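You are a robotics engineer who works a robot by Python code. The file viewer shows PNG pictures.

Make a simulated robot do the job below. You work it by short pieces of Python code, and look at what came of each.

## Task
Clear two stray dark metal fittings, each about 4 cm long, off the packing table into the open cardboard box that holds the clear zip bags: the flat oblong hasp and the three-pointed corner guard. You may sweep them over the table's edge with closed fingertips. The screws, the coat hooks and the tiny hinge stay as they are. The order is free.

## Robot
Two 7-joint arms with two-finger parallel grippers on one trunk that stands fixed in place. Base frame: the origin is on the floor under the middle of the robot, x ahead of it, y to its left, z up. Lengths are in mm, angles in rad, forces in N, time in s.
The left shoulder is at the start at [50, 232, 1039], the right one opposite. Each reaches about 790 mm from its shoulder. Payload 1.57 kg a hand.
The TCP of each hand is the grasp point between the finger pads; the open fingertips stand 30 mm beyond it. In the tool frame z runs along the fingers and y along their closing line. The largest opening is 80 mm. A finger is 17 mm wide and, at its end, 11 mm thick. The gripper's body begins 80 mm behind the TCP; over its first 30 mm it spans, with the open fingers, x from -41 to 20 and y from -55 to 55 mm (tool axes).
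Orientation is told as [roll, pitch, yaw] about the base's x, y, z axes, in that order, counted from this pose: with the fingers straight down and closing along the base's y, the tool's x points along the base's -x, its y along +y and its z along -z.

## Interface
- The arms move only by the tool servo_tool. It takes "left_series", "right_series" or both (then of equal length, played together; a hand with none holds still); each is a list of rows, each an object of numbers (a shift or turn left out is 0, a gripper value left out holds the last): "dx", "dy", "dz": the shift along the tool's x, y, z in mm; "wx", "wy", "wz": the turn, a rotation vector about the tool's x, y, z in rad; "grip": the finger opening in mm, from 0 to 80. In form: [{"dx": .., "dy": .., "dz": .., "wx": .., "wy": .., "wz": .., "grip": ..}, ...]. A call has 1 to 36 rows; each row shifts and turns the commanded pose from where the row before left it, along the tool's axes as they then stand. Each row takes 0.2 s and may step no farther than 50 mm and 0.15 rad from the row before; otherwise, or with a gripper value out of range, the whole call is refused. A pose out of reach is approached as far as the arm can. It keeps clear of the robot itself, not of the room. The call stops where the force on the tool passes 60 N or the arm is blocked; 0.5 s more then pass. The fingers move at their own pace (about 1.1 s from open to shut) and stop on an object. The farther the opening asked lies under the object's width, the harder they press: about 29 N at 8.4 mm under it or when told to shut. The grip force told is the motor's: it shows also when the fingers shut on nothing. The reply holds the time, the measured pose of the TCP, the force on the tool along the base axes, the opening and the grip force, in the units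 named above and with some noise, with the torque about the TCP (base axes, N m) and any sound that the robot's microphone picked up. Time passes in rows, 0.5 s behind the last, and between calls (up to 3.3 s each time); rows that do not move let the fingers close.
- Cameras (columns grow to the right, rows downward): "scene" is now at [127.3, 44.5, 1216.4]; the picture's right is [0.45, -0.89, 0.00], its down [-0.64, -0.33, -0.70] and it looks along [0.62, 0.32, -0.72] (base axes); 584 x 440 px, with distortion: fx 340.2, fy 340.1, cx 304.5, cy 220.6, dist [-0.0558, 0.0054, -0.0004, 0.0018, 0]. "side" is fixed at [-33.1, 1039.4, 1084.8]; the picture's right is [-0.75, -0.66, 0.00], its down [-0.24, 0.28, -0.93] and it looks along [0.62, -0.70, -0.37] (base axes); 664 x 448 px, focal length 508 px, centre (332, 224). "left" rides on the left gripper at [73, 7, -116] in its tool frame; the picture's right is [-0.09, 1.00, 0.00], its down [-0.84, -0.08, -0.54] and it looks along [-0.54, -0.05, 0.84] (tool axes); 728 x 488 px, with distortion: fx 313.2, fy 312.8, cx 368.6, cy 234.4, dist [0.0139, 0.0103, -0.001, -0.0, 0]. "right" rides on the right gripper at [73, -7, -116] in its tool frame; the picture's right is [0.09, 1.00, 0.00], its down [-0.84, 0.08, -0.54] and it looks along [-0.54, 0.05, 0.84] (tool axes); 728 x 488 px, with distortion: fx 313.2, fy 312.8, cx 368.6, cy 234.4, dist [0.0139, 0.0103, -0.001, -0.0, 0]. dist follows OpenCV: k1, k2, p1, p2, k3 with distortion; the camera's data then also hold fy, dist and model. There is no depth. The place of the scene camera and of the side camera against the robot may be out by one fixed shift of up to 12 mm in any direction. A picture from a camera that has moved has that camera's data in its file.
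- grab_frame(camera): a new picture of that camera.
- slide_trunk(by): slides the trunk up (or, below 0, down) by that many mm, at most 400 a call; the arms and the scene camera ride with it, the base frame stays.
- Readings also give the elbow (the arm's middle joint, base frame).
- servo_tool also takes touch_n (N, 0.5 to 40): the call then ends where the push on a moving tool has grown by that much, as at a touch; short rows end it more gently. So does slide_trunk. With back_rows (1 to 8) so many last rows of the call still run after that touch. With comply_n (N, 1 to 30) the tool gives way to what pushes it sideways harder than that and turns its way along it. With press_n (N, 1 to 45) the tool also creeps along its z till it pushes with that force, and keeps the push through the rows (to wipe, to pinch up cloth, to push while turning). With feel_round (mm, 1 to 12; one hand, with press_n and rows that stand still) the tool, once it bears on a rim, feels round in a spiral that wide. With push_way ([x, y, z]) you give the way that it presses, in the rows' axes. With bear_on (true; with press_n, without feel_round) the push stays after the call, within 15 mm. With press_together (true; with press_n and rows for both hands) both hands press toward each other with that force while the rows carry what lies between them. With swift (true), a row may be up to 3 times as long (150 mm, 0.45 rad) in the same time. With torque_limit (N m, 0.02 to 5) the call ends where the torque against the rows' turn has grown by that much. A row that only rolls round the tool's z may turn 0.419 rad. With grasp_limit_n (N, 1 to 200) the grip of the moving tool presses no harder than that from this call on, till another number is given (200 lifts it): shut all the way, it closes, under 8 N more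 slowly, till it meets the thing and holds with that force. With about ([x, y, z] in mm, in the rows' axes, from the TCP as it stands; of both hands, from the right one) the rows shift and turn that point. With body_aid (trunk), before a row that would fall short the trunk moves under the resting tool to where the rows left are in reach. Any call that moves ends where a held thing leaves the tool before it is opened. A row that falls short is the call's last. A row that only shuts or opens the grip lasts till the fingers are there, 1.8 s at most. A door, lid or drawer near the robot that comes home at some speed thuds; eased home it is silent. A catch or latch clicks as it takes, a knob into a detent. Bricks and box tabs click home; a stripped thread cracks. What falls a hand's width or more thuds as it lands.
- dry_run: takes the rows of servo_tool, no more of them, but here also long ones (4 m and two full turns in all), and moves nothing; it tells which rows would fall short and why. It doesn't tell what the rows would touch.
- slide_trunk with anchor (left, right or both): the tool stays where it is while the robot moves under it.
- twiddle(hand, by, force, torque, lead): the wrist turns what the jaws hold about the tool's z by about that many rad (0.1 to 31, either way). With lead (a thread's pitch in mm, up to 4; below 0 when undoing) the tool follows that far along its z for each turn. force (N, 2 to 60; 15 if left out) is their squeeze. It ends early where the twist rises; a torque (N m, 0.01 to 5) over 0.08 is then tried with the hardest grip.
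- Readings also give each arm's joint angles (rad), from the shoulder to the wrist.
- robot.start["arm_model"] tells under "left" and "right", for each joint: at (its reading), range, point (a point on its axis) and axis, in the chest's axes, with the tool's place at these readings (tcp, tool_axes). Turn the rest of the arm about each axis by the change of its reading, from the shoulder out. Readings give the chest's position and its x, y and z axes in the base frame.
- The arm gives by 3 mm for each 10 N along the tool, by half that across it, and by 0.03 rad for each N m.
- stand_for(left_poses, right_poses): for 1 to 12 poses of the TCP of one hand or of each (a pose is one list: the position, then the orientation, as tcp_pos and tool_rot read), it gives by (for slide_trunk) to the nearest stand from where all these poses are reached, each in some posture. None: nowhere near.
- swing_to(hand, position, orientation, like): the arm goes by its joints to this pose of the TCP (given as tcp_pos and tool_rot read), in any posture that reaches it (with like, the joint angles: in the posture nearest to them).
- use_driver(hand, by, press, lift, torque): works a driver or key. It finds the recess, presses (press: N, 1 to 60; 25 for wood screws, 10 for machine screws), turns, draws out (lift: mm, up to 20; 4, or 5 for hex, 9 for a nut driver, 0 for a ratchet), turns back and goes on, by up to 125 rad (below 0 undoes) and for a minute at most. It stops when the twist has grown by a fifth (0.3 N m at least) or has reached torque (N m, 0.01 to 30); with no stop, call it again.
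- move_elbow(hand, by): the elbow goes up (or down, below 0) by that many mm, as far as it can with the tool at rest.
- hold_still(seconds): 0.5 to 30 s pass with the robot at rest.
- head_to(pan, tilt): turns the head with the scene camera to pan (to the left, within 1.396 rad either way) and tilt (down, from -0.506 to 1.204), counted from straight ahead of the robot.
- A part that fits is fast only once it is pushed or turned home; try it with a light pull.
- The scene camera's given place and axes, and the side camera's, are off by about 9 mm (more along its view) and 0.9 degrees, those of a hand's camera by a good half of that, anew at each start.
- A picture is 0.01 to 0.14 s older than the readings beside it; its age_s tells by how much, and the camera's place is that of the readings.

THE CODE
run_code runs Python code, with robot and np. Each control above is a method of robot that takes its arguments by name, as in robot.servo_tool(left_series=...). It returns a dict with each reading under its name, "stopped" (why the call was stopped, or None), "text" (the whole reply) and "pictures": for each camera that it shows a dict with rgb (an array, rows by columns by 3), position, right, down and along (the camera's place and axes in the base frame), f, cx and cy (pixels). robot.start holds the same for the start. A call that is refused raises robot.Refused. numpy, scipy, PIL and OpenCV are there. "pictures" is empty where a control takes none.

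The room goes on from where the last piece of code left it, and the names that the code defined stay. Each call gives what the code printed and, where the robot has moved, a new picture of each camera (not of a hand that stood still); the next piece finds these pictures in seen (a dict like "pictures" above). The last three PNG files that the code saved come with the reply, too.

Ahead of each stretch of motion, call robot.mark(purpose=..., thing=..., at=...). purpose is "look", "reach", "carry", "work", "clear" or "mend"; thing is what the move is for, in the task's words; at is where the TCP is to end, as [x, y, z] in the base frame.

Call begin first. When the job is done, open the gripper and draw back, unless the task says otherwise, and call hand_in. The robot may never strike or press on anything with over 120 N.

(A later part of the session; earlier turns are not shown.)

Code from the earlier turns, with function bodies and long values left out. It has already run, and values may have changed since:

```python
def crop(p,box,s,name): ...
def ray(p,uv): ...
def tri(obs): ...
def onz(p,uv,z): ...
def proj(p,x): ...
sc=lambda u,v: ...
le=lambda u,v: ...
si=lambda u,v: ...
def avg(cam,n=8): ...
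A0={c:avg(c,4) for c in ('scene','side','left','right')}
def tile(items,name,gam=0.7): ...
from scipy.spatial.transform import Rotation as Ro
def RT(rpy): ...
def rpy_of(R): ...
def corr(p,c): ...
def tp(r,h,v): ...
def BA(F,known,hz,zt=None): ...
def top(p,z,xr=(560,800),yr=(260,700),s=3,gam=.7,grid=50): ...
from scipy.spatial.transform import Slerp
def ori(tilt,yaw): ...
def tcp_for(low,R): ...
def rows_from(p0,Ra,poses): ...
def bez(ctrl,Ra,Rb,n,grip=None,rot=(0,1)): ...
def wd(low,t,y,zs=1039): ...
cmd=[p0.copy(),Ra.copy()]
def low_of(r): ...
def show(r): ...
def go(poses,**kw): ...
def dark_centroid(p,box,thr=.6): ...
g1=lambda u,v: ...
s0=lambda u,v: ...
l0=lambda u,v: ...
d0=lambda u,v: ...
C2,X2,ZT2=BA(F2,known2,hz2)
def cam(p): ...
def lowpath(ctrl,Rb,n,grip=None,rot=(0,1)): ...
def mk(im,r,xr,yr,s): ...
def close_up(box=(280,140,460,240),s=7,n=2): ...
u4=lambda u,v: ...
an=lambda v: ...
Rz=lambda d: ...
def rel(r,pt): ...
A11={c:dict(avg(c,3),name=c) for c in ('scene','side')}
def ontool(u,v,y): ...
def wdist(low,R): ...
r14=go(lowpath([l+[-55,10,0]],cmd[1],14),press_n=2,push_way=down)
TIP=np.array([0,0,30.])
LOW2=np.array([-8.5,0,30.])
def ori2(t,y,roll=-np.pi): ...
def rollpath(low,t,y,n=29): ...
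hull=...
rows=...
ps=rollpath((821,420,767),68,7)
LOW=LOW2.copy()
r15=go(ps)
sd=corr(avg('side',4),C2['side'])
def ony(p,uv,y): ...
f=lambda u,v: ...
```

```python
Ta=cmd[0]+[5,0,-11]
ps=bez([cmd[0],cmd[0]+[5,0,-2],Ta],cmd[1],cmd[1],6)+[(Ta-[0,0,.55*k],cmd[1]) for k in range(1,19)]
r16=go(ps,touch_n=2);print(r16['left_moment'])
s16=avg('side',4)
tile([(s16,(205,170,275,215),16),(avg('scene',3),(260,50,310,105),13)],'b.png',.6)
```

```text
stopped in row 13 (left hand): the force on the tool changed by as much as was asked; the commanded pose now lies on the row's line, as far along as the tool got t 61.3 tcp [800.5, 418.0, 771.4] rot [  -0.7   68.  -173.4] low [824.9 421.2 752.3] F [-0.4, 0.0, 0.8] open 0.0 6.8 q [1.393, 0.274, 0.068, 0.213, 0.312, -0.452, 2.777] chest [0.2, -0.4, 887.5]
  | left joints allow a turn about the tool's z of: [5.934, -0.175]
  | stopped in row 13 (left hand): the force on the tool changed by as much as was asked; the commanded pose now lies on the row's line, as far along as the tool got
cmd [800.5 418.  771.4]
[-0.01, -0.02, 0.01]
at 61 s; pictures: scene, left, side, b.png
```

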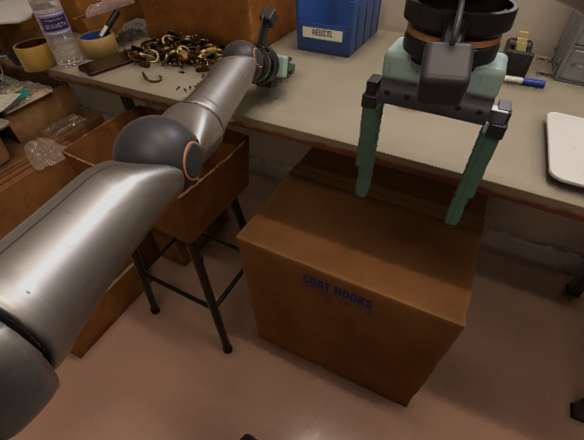

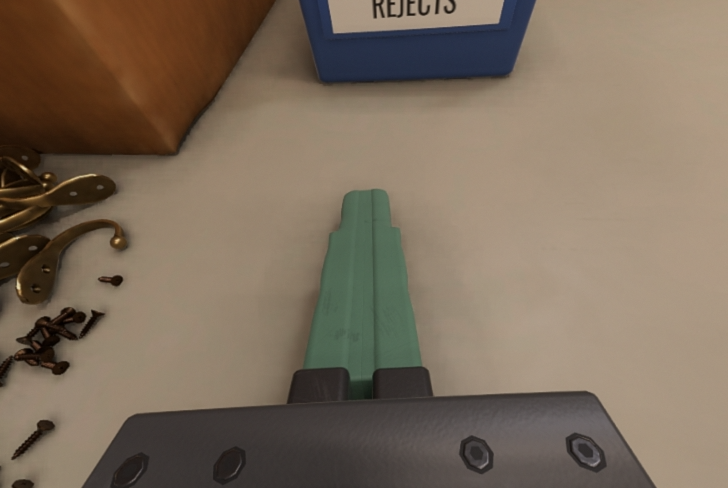

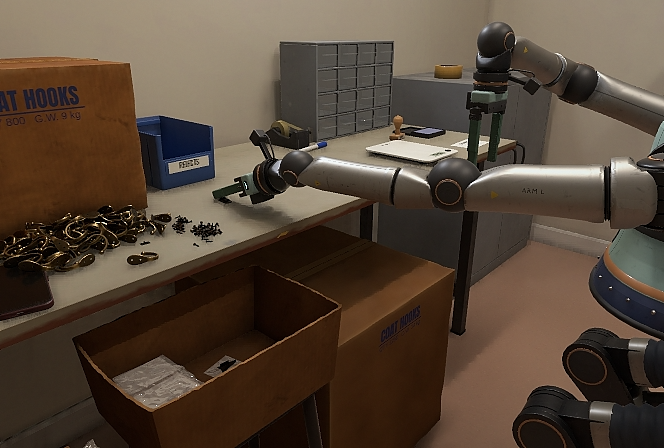

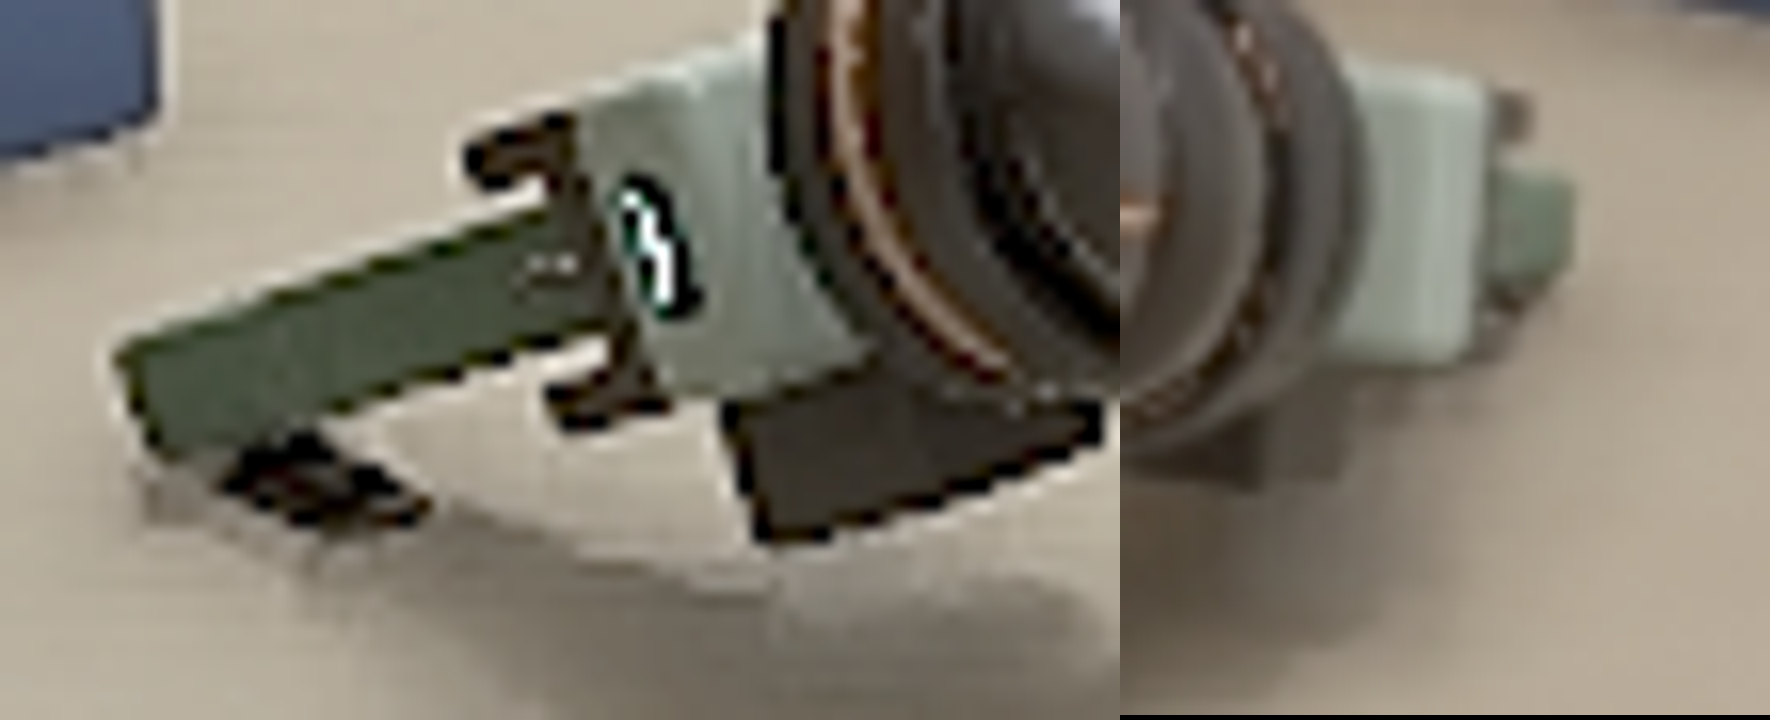

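```python
robot.mark(purpose='work',thing='flat oblong hasp',at=tcp_for((588,530,751),ori2(45,-30)).tolist())
l=cmd[0]+cmd[1]@LOW
down=(cmd[1].T@[0,0,-1]).tolist()
r17=go(lowpath([l+[-45,3,0]],ori2(56,0),12),press_n=1.5,push_way=down);print(r17['left_moment'])
s17=avg('side',4)
tile([(s17,(210,170,280,215),16),(avg('scene',3),(245,50,295,105),13)],'b.png',.6)
```

```text
None t 64.0 tcp [759.5, 423.1, 774.3] rot [   0.5   56.  -179.6] low [779.6 423.  750.5] F [0.4, 0.6, 1.4] open 0.0 6.4 q [1.29, 0.333, 0.082, 0.553, 0.361, -0.939, 2.74] chest [0.1, -0.5, 887.5]
  | left joints allow a turn about the tool's z of: [5.934, -0.349]
cmd [759.8 424.2 776.1]
[-0.03, -0.01, 0.01]
at 64 s; pictures: scene, left, side, b.png
```

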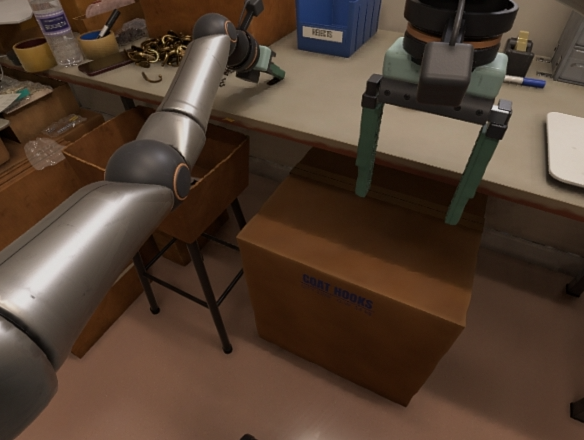

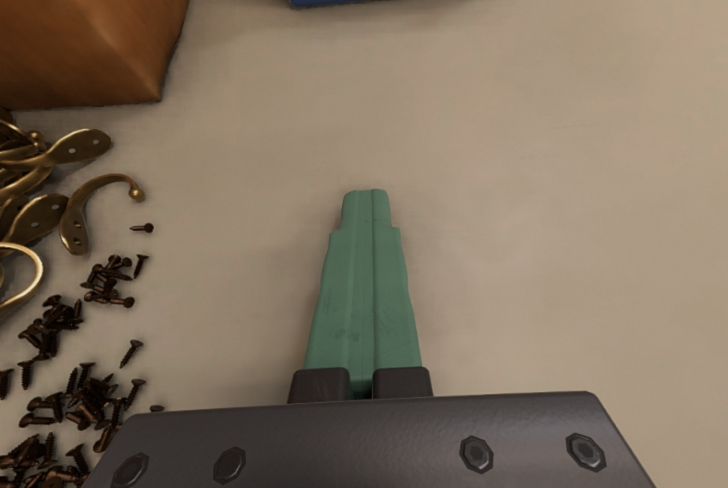

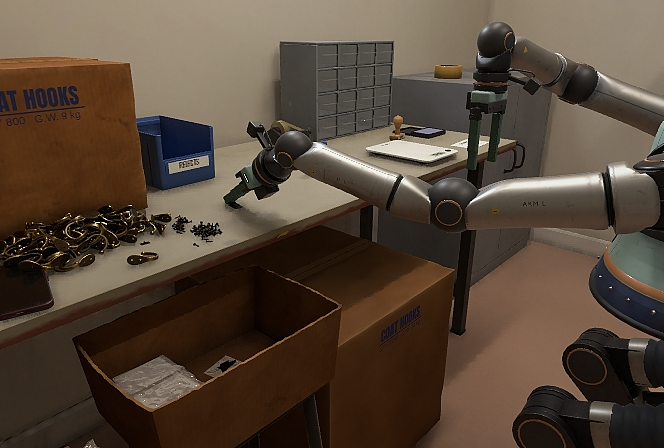

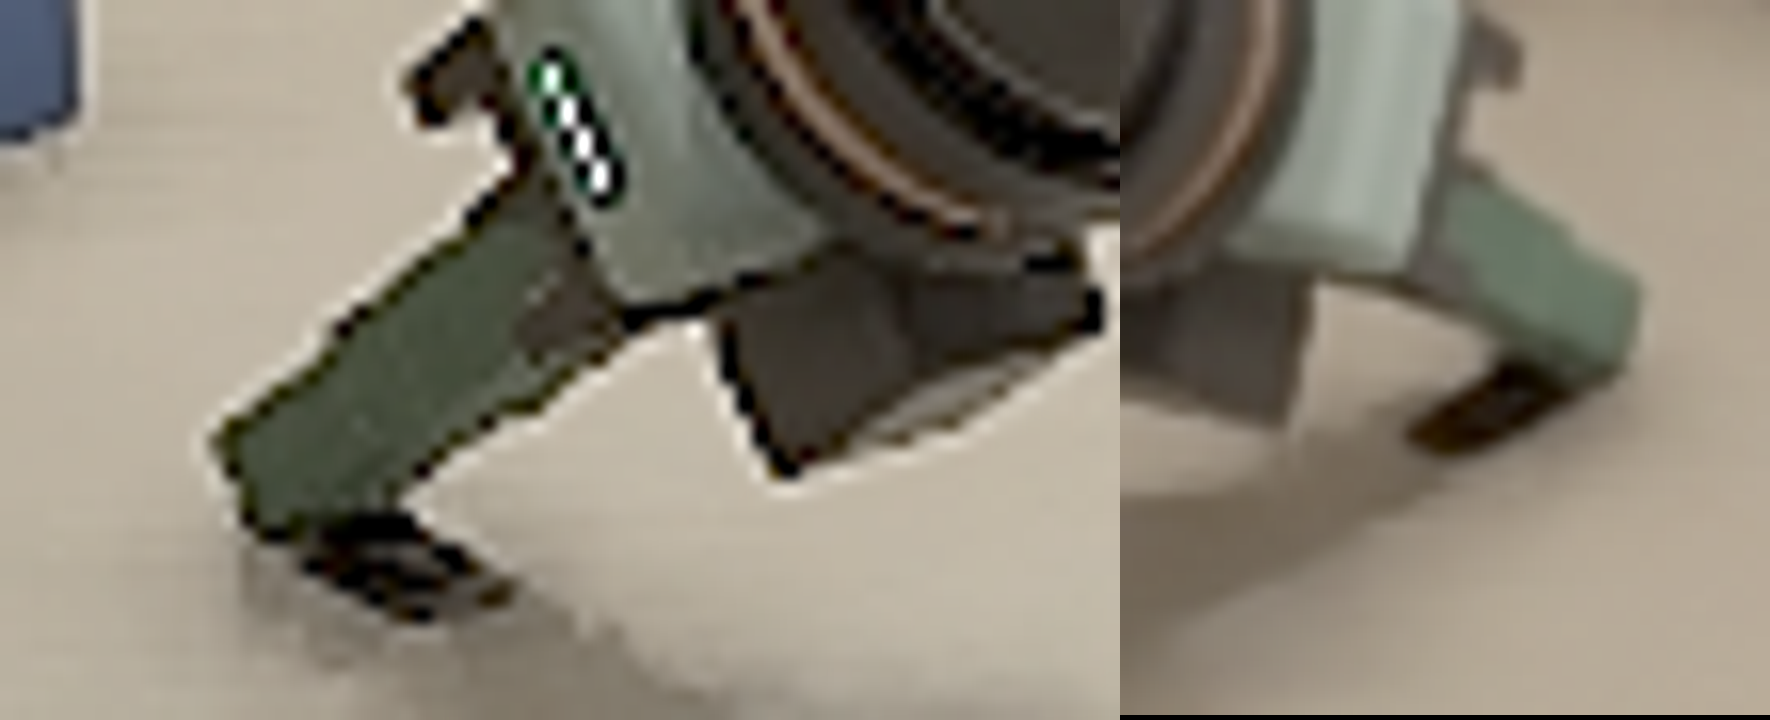

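```python
cmd[0][2]=r17['left_tcp_pos'][2]
l=cmd[0]+cmd[1]@LOW
ss=np.arange(0,215.,.5)
dirs=np.radians(np.interp(ss,[0,73,113,215],[180,152,136,136]));yaws=np.interp(ss,[0,73,113,180,215],[0,-28,-33,-37,-37]);tilts=np.interp(ss,[0,73,215],[56,54,53])
com=l[:2]-[23,0]+np.cumsum(np.c_[np.cos(dirs),np.sin(dirs)],0)*.5
def seg(a,b,n,z):
    v=np.minimum(np.minimum((np.arange(n)+.5)/3,(n-np.arange(n)-.5)/3),1);out=[]
    for s in a+(b-a)*np.cumsum(v)/v.sum():
        y=np.interp(s,ss,yaws);R=ori2(np.interp(s,ss,tilts),y)
        c=np.array([np.interp(s,ss,com[:,j]) for j in(0,1)])+23*np.array([np.cos(np.radians(y)),np.sin(np.radians(y))])
        out.append((tcp_for([*c,z],R),R,None))
    return out
al=seg(0,214,30,l[2])
print([round(float(np.linalg.norm(p-210*R[:,2]-[50.2,231.6,887.5]))) for p,R,g in al],com[np.argmin(abs(com[:,0]-601))],al[-1][0]+al[-1][1]@LOW)
tx=robot.dry_run(left_series=rows_from(cmd[0],cmd[1],al))['text'];print(tx)
assert 'every row' in tx
r18=go(seg(0,110,20,l[2]),press_n=1.5,push_way=(cmd[1].T@[0,0,-1]).tolist())
tile([(avg('side',3),(210,180,300,250),11),(avg('scene',3),(200,60,280,120),12)],'b.png',.6)
```

```text
[568, 566, 564, 562, 560, 560, 560, 561, 563, 566, 568, 566, 566, 566, 566, 567, 567, 567, 567, 567, 567, 568, 568, 569, 569, 569, 568, 568, 568, 568] [600.88085898 516.70246835] [599.8273011  521.61649882 750.47739353]
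every row is in reach
None t 68.2 tcp [659.3, 460.1, 775.0] rot [  0.4  53.6 147.7] low [675.3 449.7 750.3] F [-0.1, 0.4, 2.1] open 0.0 6.2 q [1.251, 0.557, 0.241, 0.595, 0.782, -1.478, 2.059] chest [0.1, -0.5, 887.6]
  | left joints allow a turn about the tool's z of: [5.061, -1.047]
cmd [659.5 461.2 775.1]
at 68 s; pictures: scene, left, side, b.png
```

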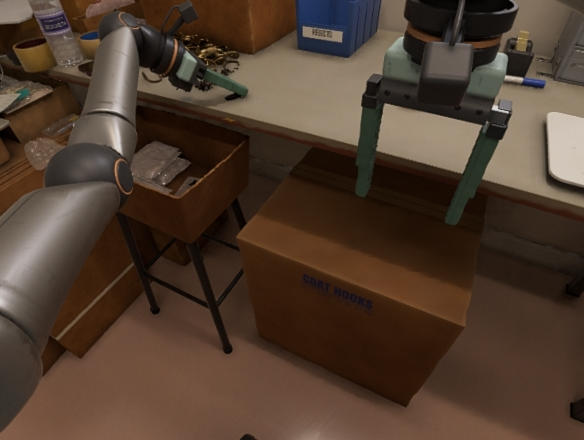

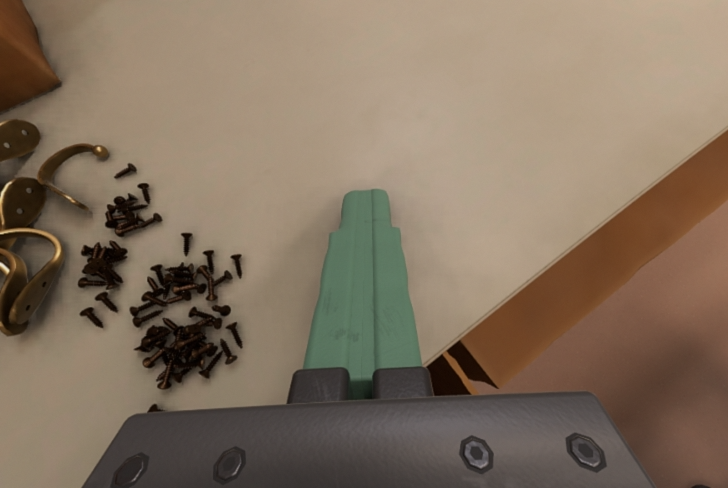

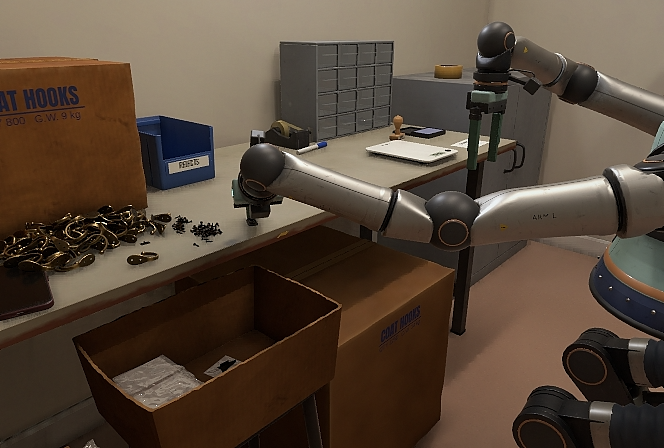

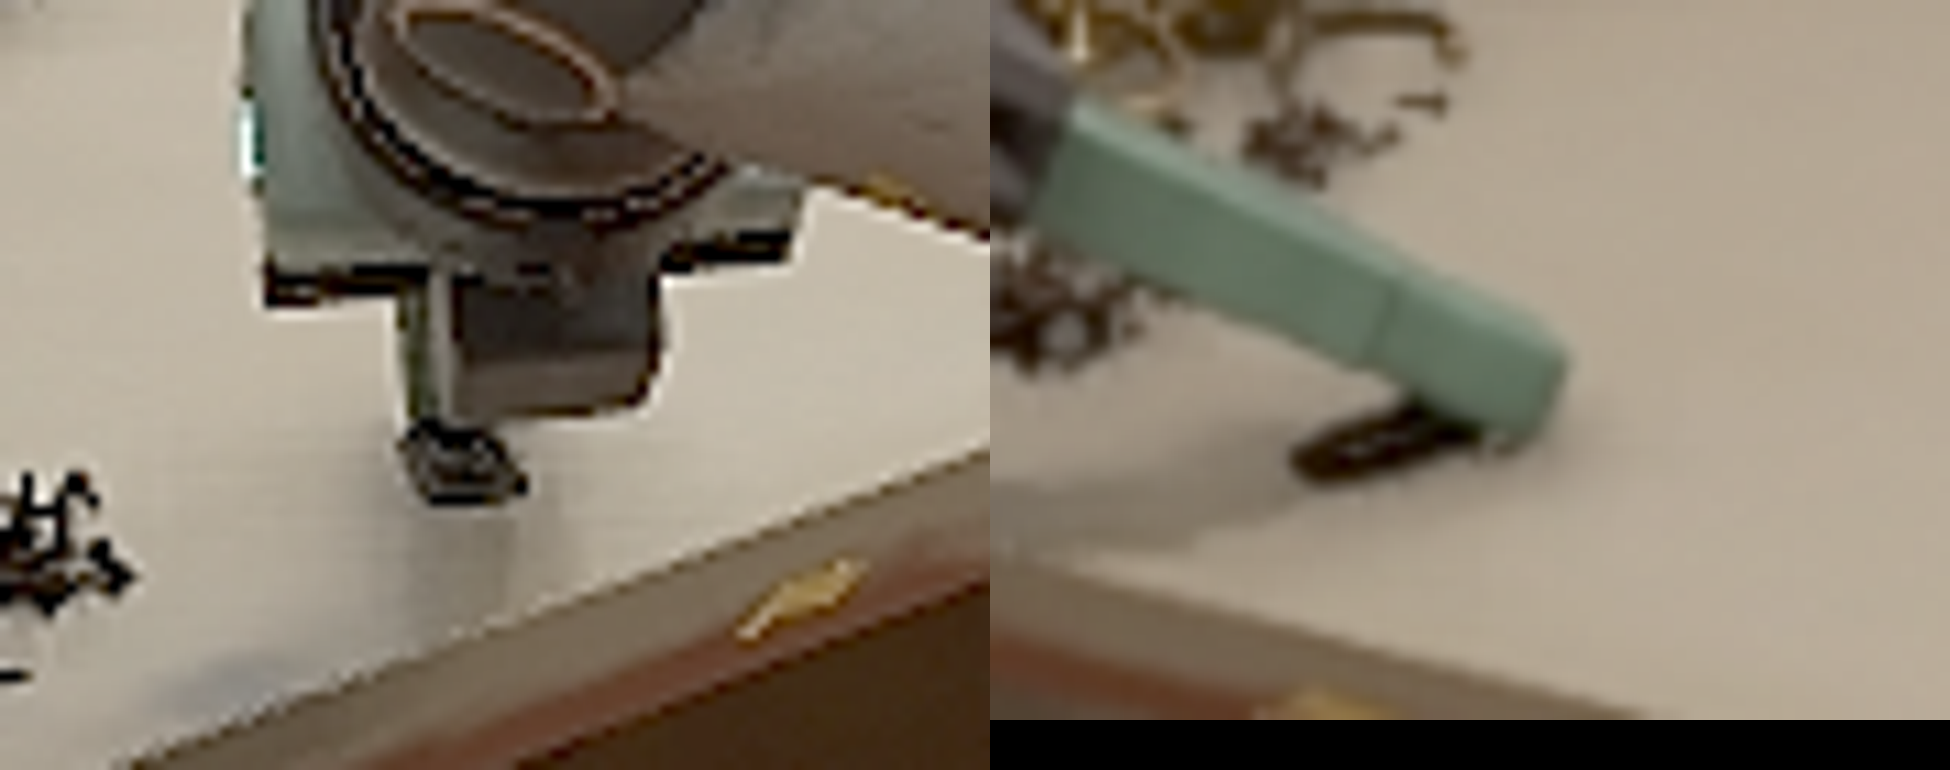

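```python
z=(cmd[0]+cmd[1]@LOW)[2]
ps=seg(110,214,22,z+.4)
ps=[(p+np.array([-7,6.5,0])*(i/21)**2*(3-2*i/21),R,g) for i,(p,R,g) in enumerate(ps)]
r19=go(ps,touch_n=7)
A19={c:dict(avg(c,4),name=c) for c in ('scene','side')}
tile([(A19['scene'],(85,95,265,235),5),(A19['side'],(90,280,330,420),4)],'b.png',.55)
tile([(A11['side'],(190,340,260,390),13),(A19['side'],(190,340,260,390),13)],'a.png',.55)
```

```text
None t 73.5 tcp [577.5, 539.4, 777.8] rot [1.000e-01 5.280e+01 1.431e+02] low [592.4 528.1 752.9] F [-1.0, 0.9, 0.8] open 0.0 6.6 q [1.215, 0.752, 0.311, 0.585, 0.859, -1.688, 1.894] chest [0.2, -0.4, 887.5]
  | left joints allow a turn about the tool's z of: [4.887, -1.222]
  | heard: thud
cmd [577.8 539.5 775.7]
at 73 s; pictures: scene, left, side, b.png, a.png
```

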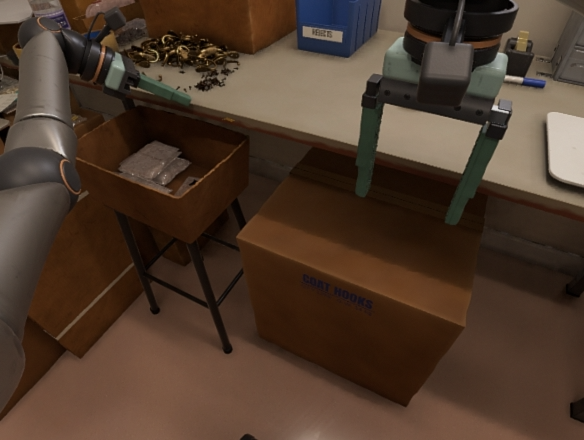

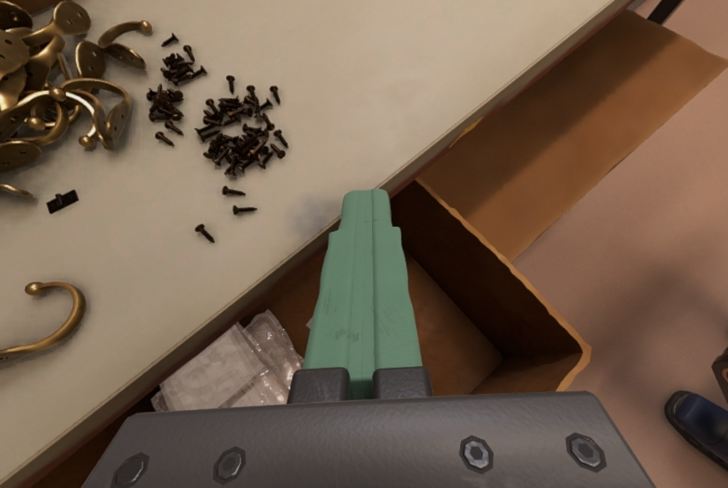

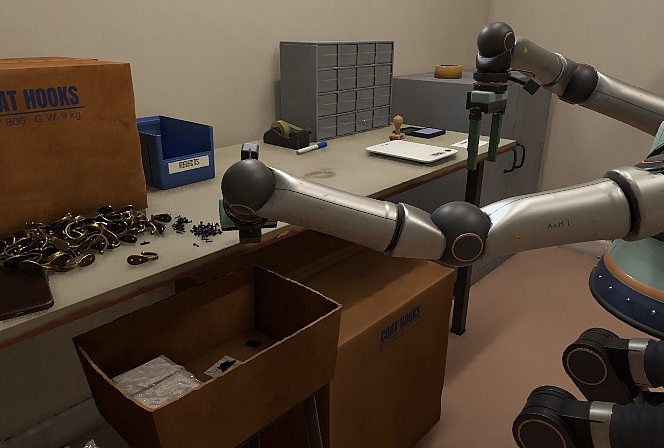

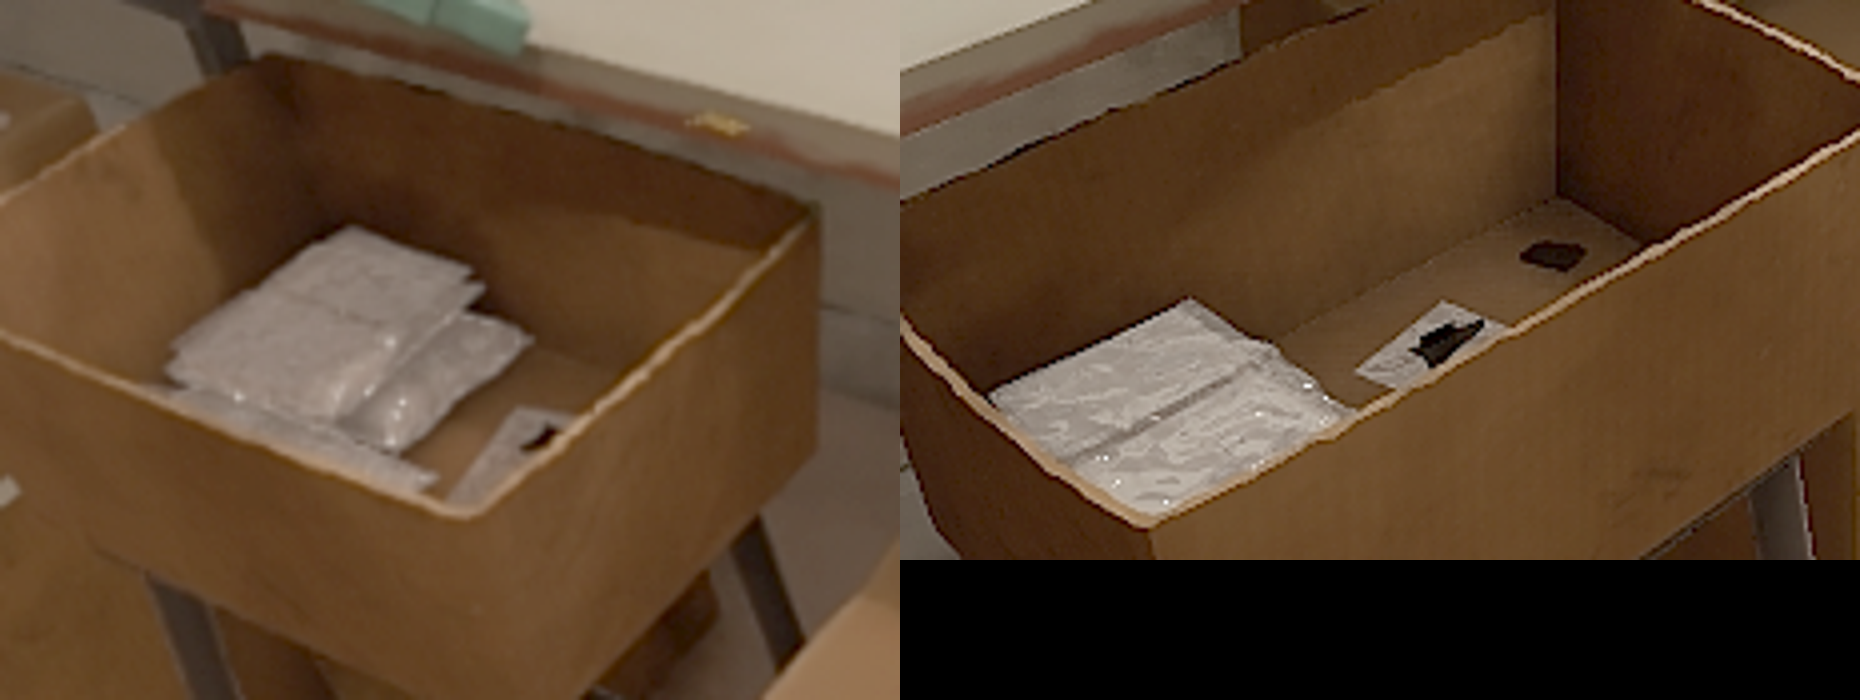

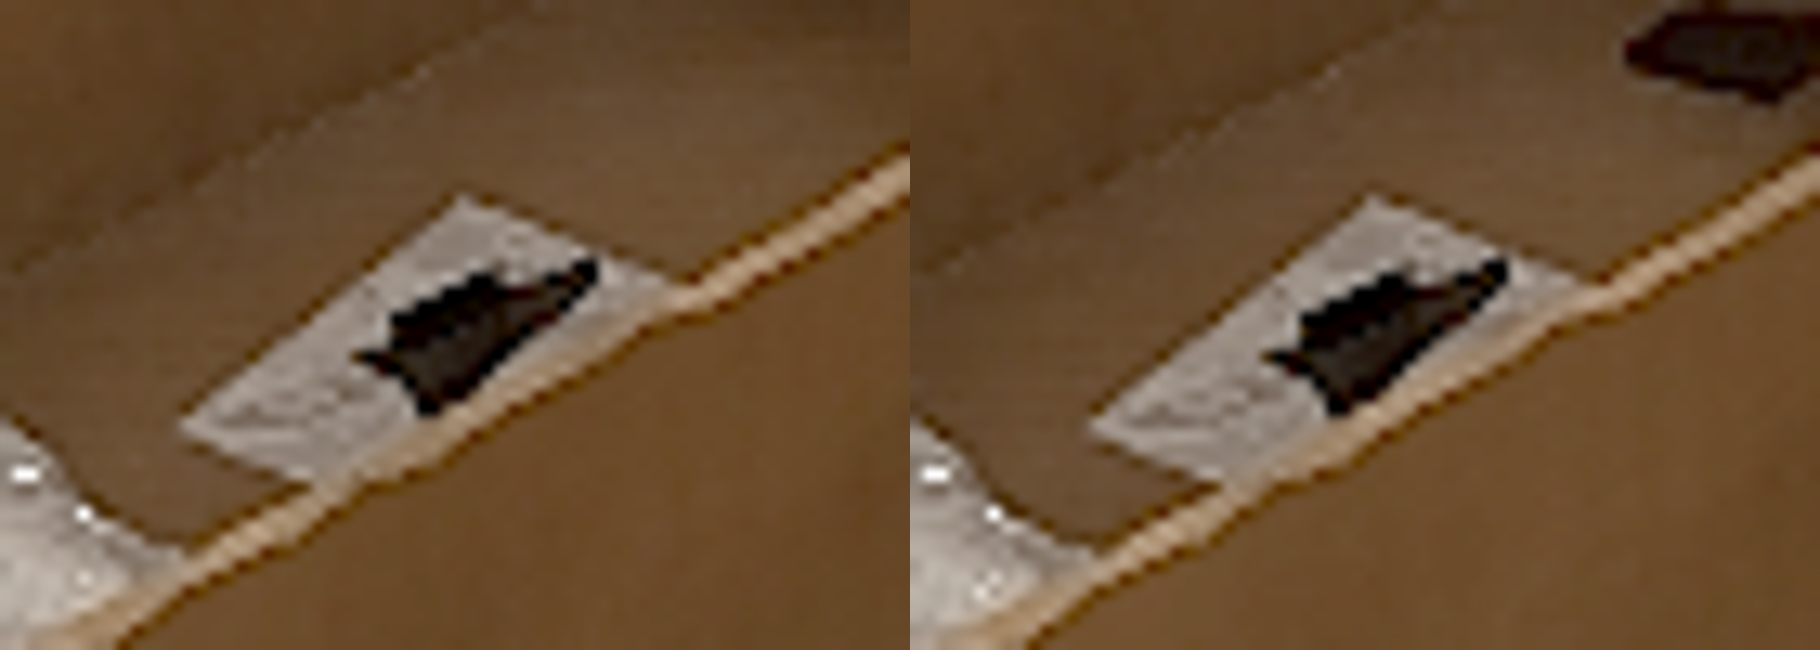

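```python
Rf=cmd[1].copy();Ef=np.array([495,525,855.])
robot.mark(purpose='clear',thing='open cardboard box',at=tcp_for(Ef,Rf).tolist())
ps=lowpath([Ef],Rf,10)
ps=[(p,R,None if i<3 else 80) for i,(p,R,g) in enumerate(ps)]
r20=go(ps,grasp_limit_n=200)
Z={c:avg(c,3) for c in ('side','left')}
tile([(A0['side'],(0,190,350,448),3)],'a.png',.65);tile([(Z['side'],(0,190,350,448),3)],'b.png',.65)
tile([(Z['left'],(200,130,520,370),4)],'c.png',.5)
```

```text
None t 75.9 tcp [478.3, 535.4, 879.9] rot [  0.2  52.6 143.4] low [493.2 524.2 854.9] F [0.1, -0.7, 0.4] open 80.1 0.1 q [1.025, 0.972, 0.267, 1.107, 1.267, -1.932, 2.297] chest [0.2, -0.4, 887.8]
  | left joints allow a turn about the tool's z of: [5.236, -0.698]
cmd [479.9 536.3 879.8]
at 76 s; pictures: scene, left, side, a.png, b.png, c.png
```

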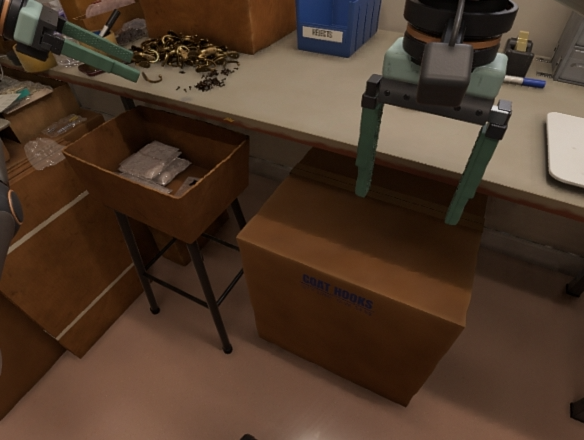

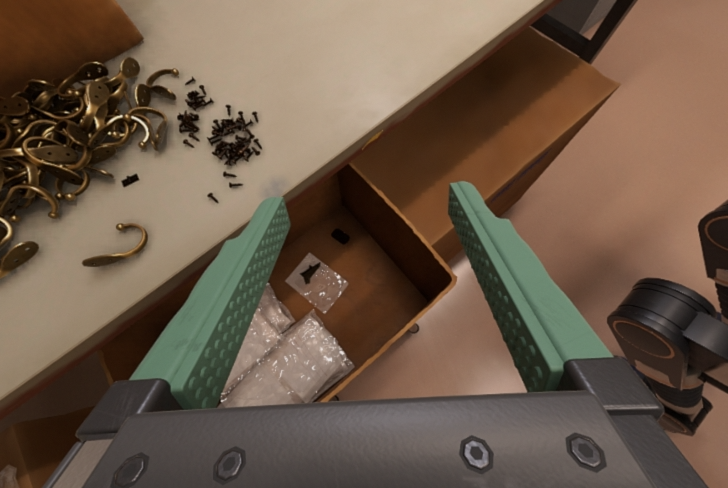

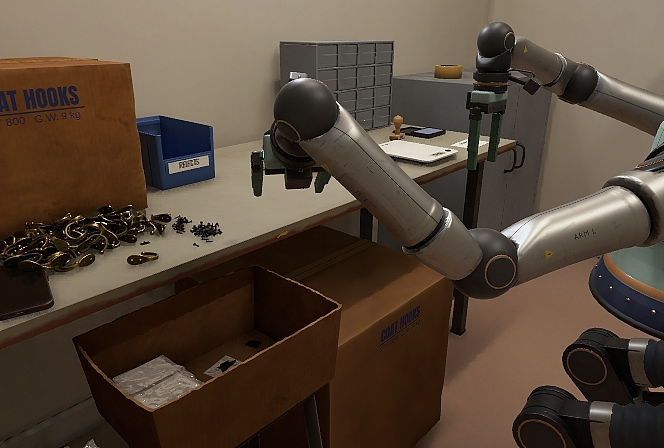

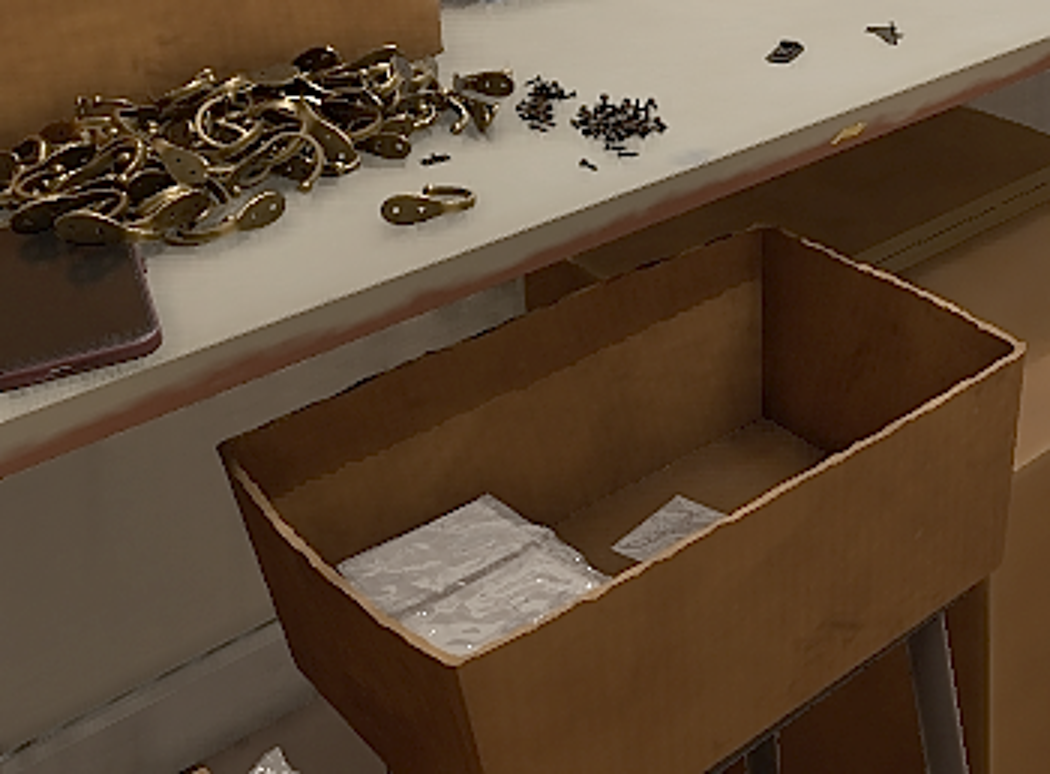

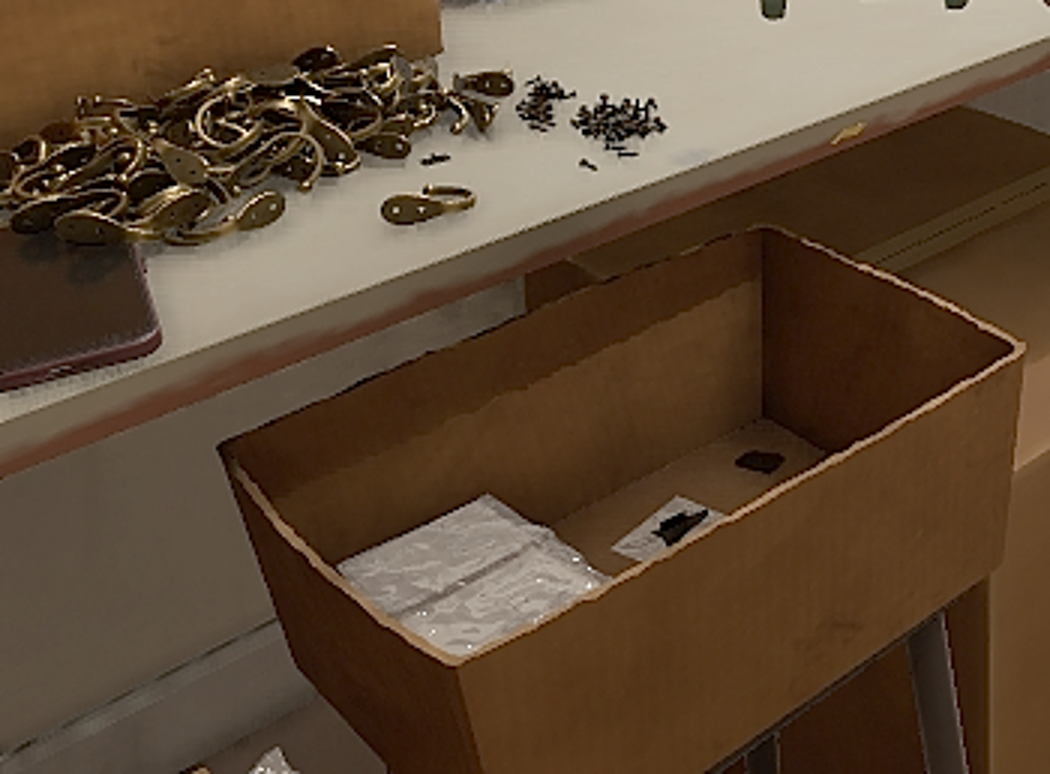

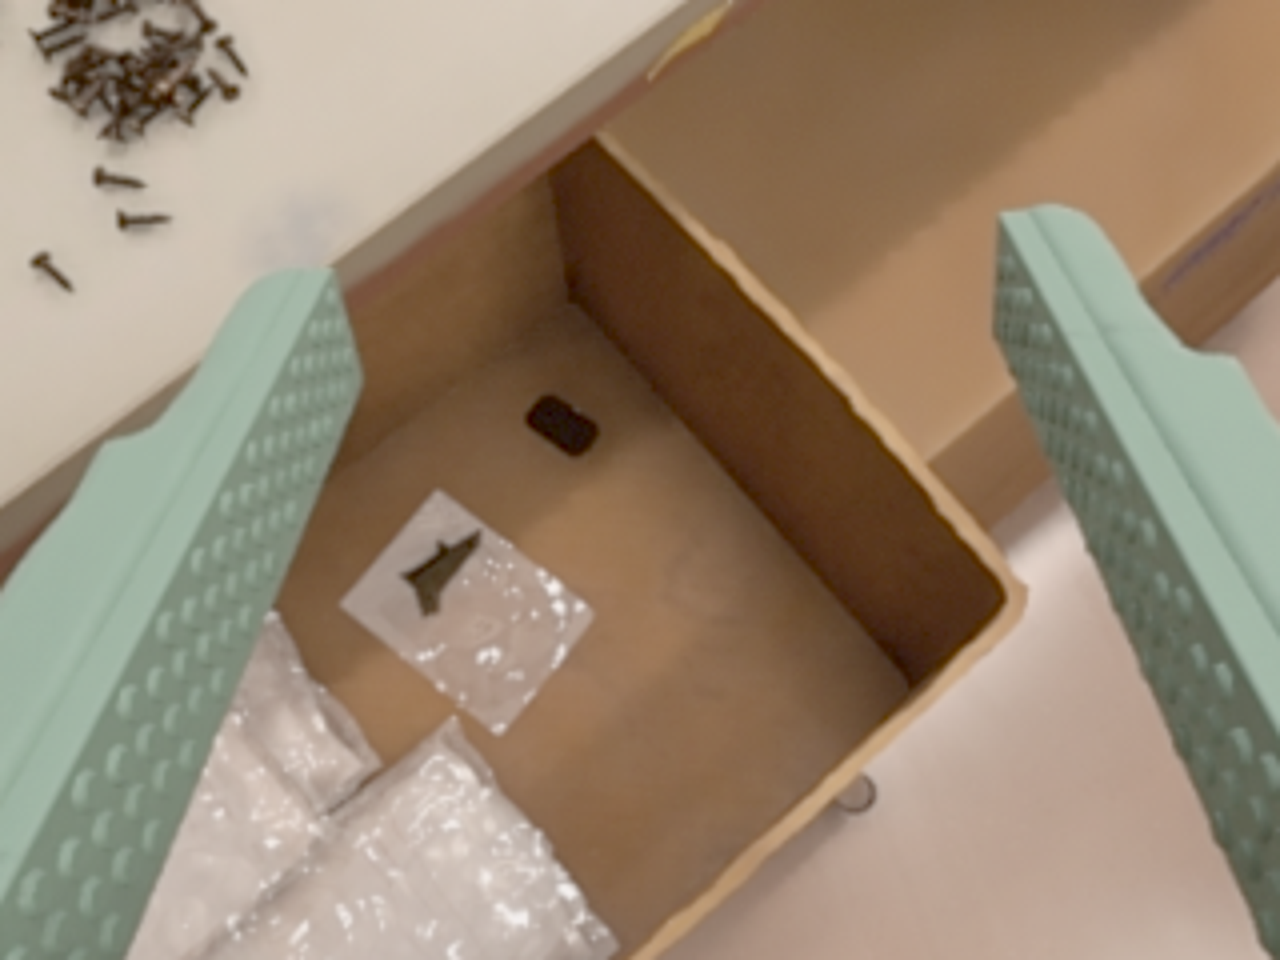

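Request:
hand_in()

```text
Handed in.
```

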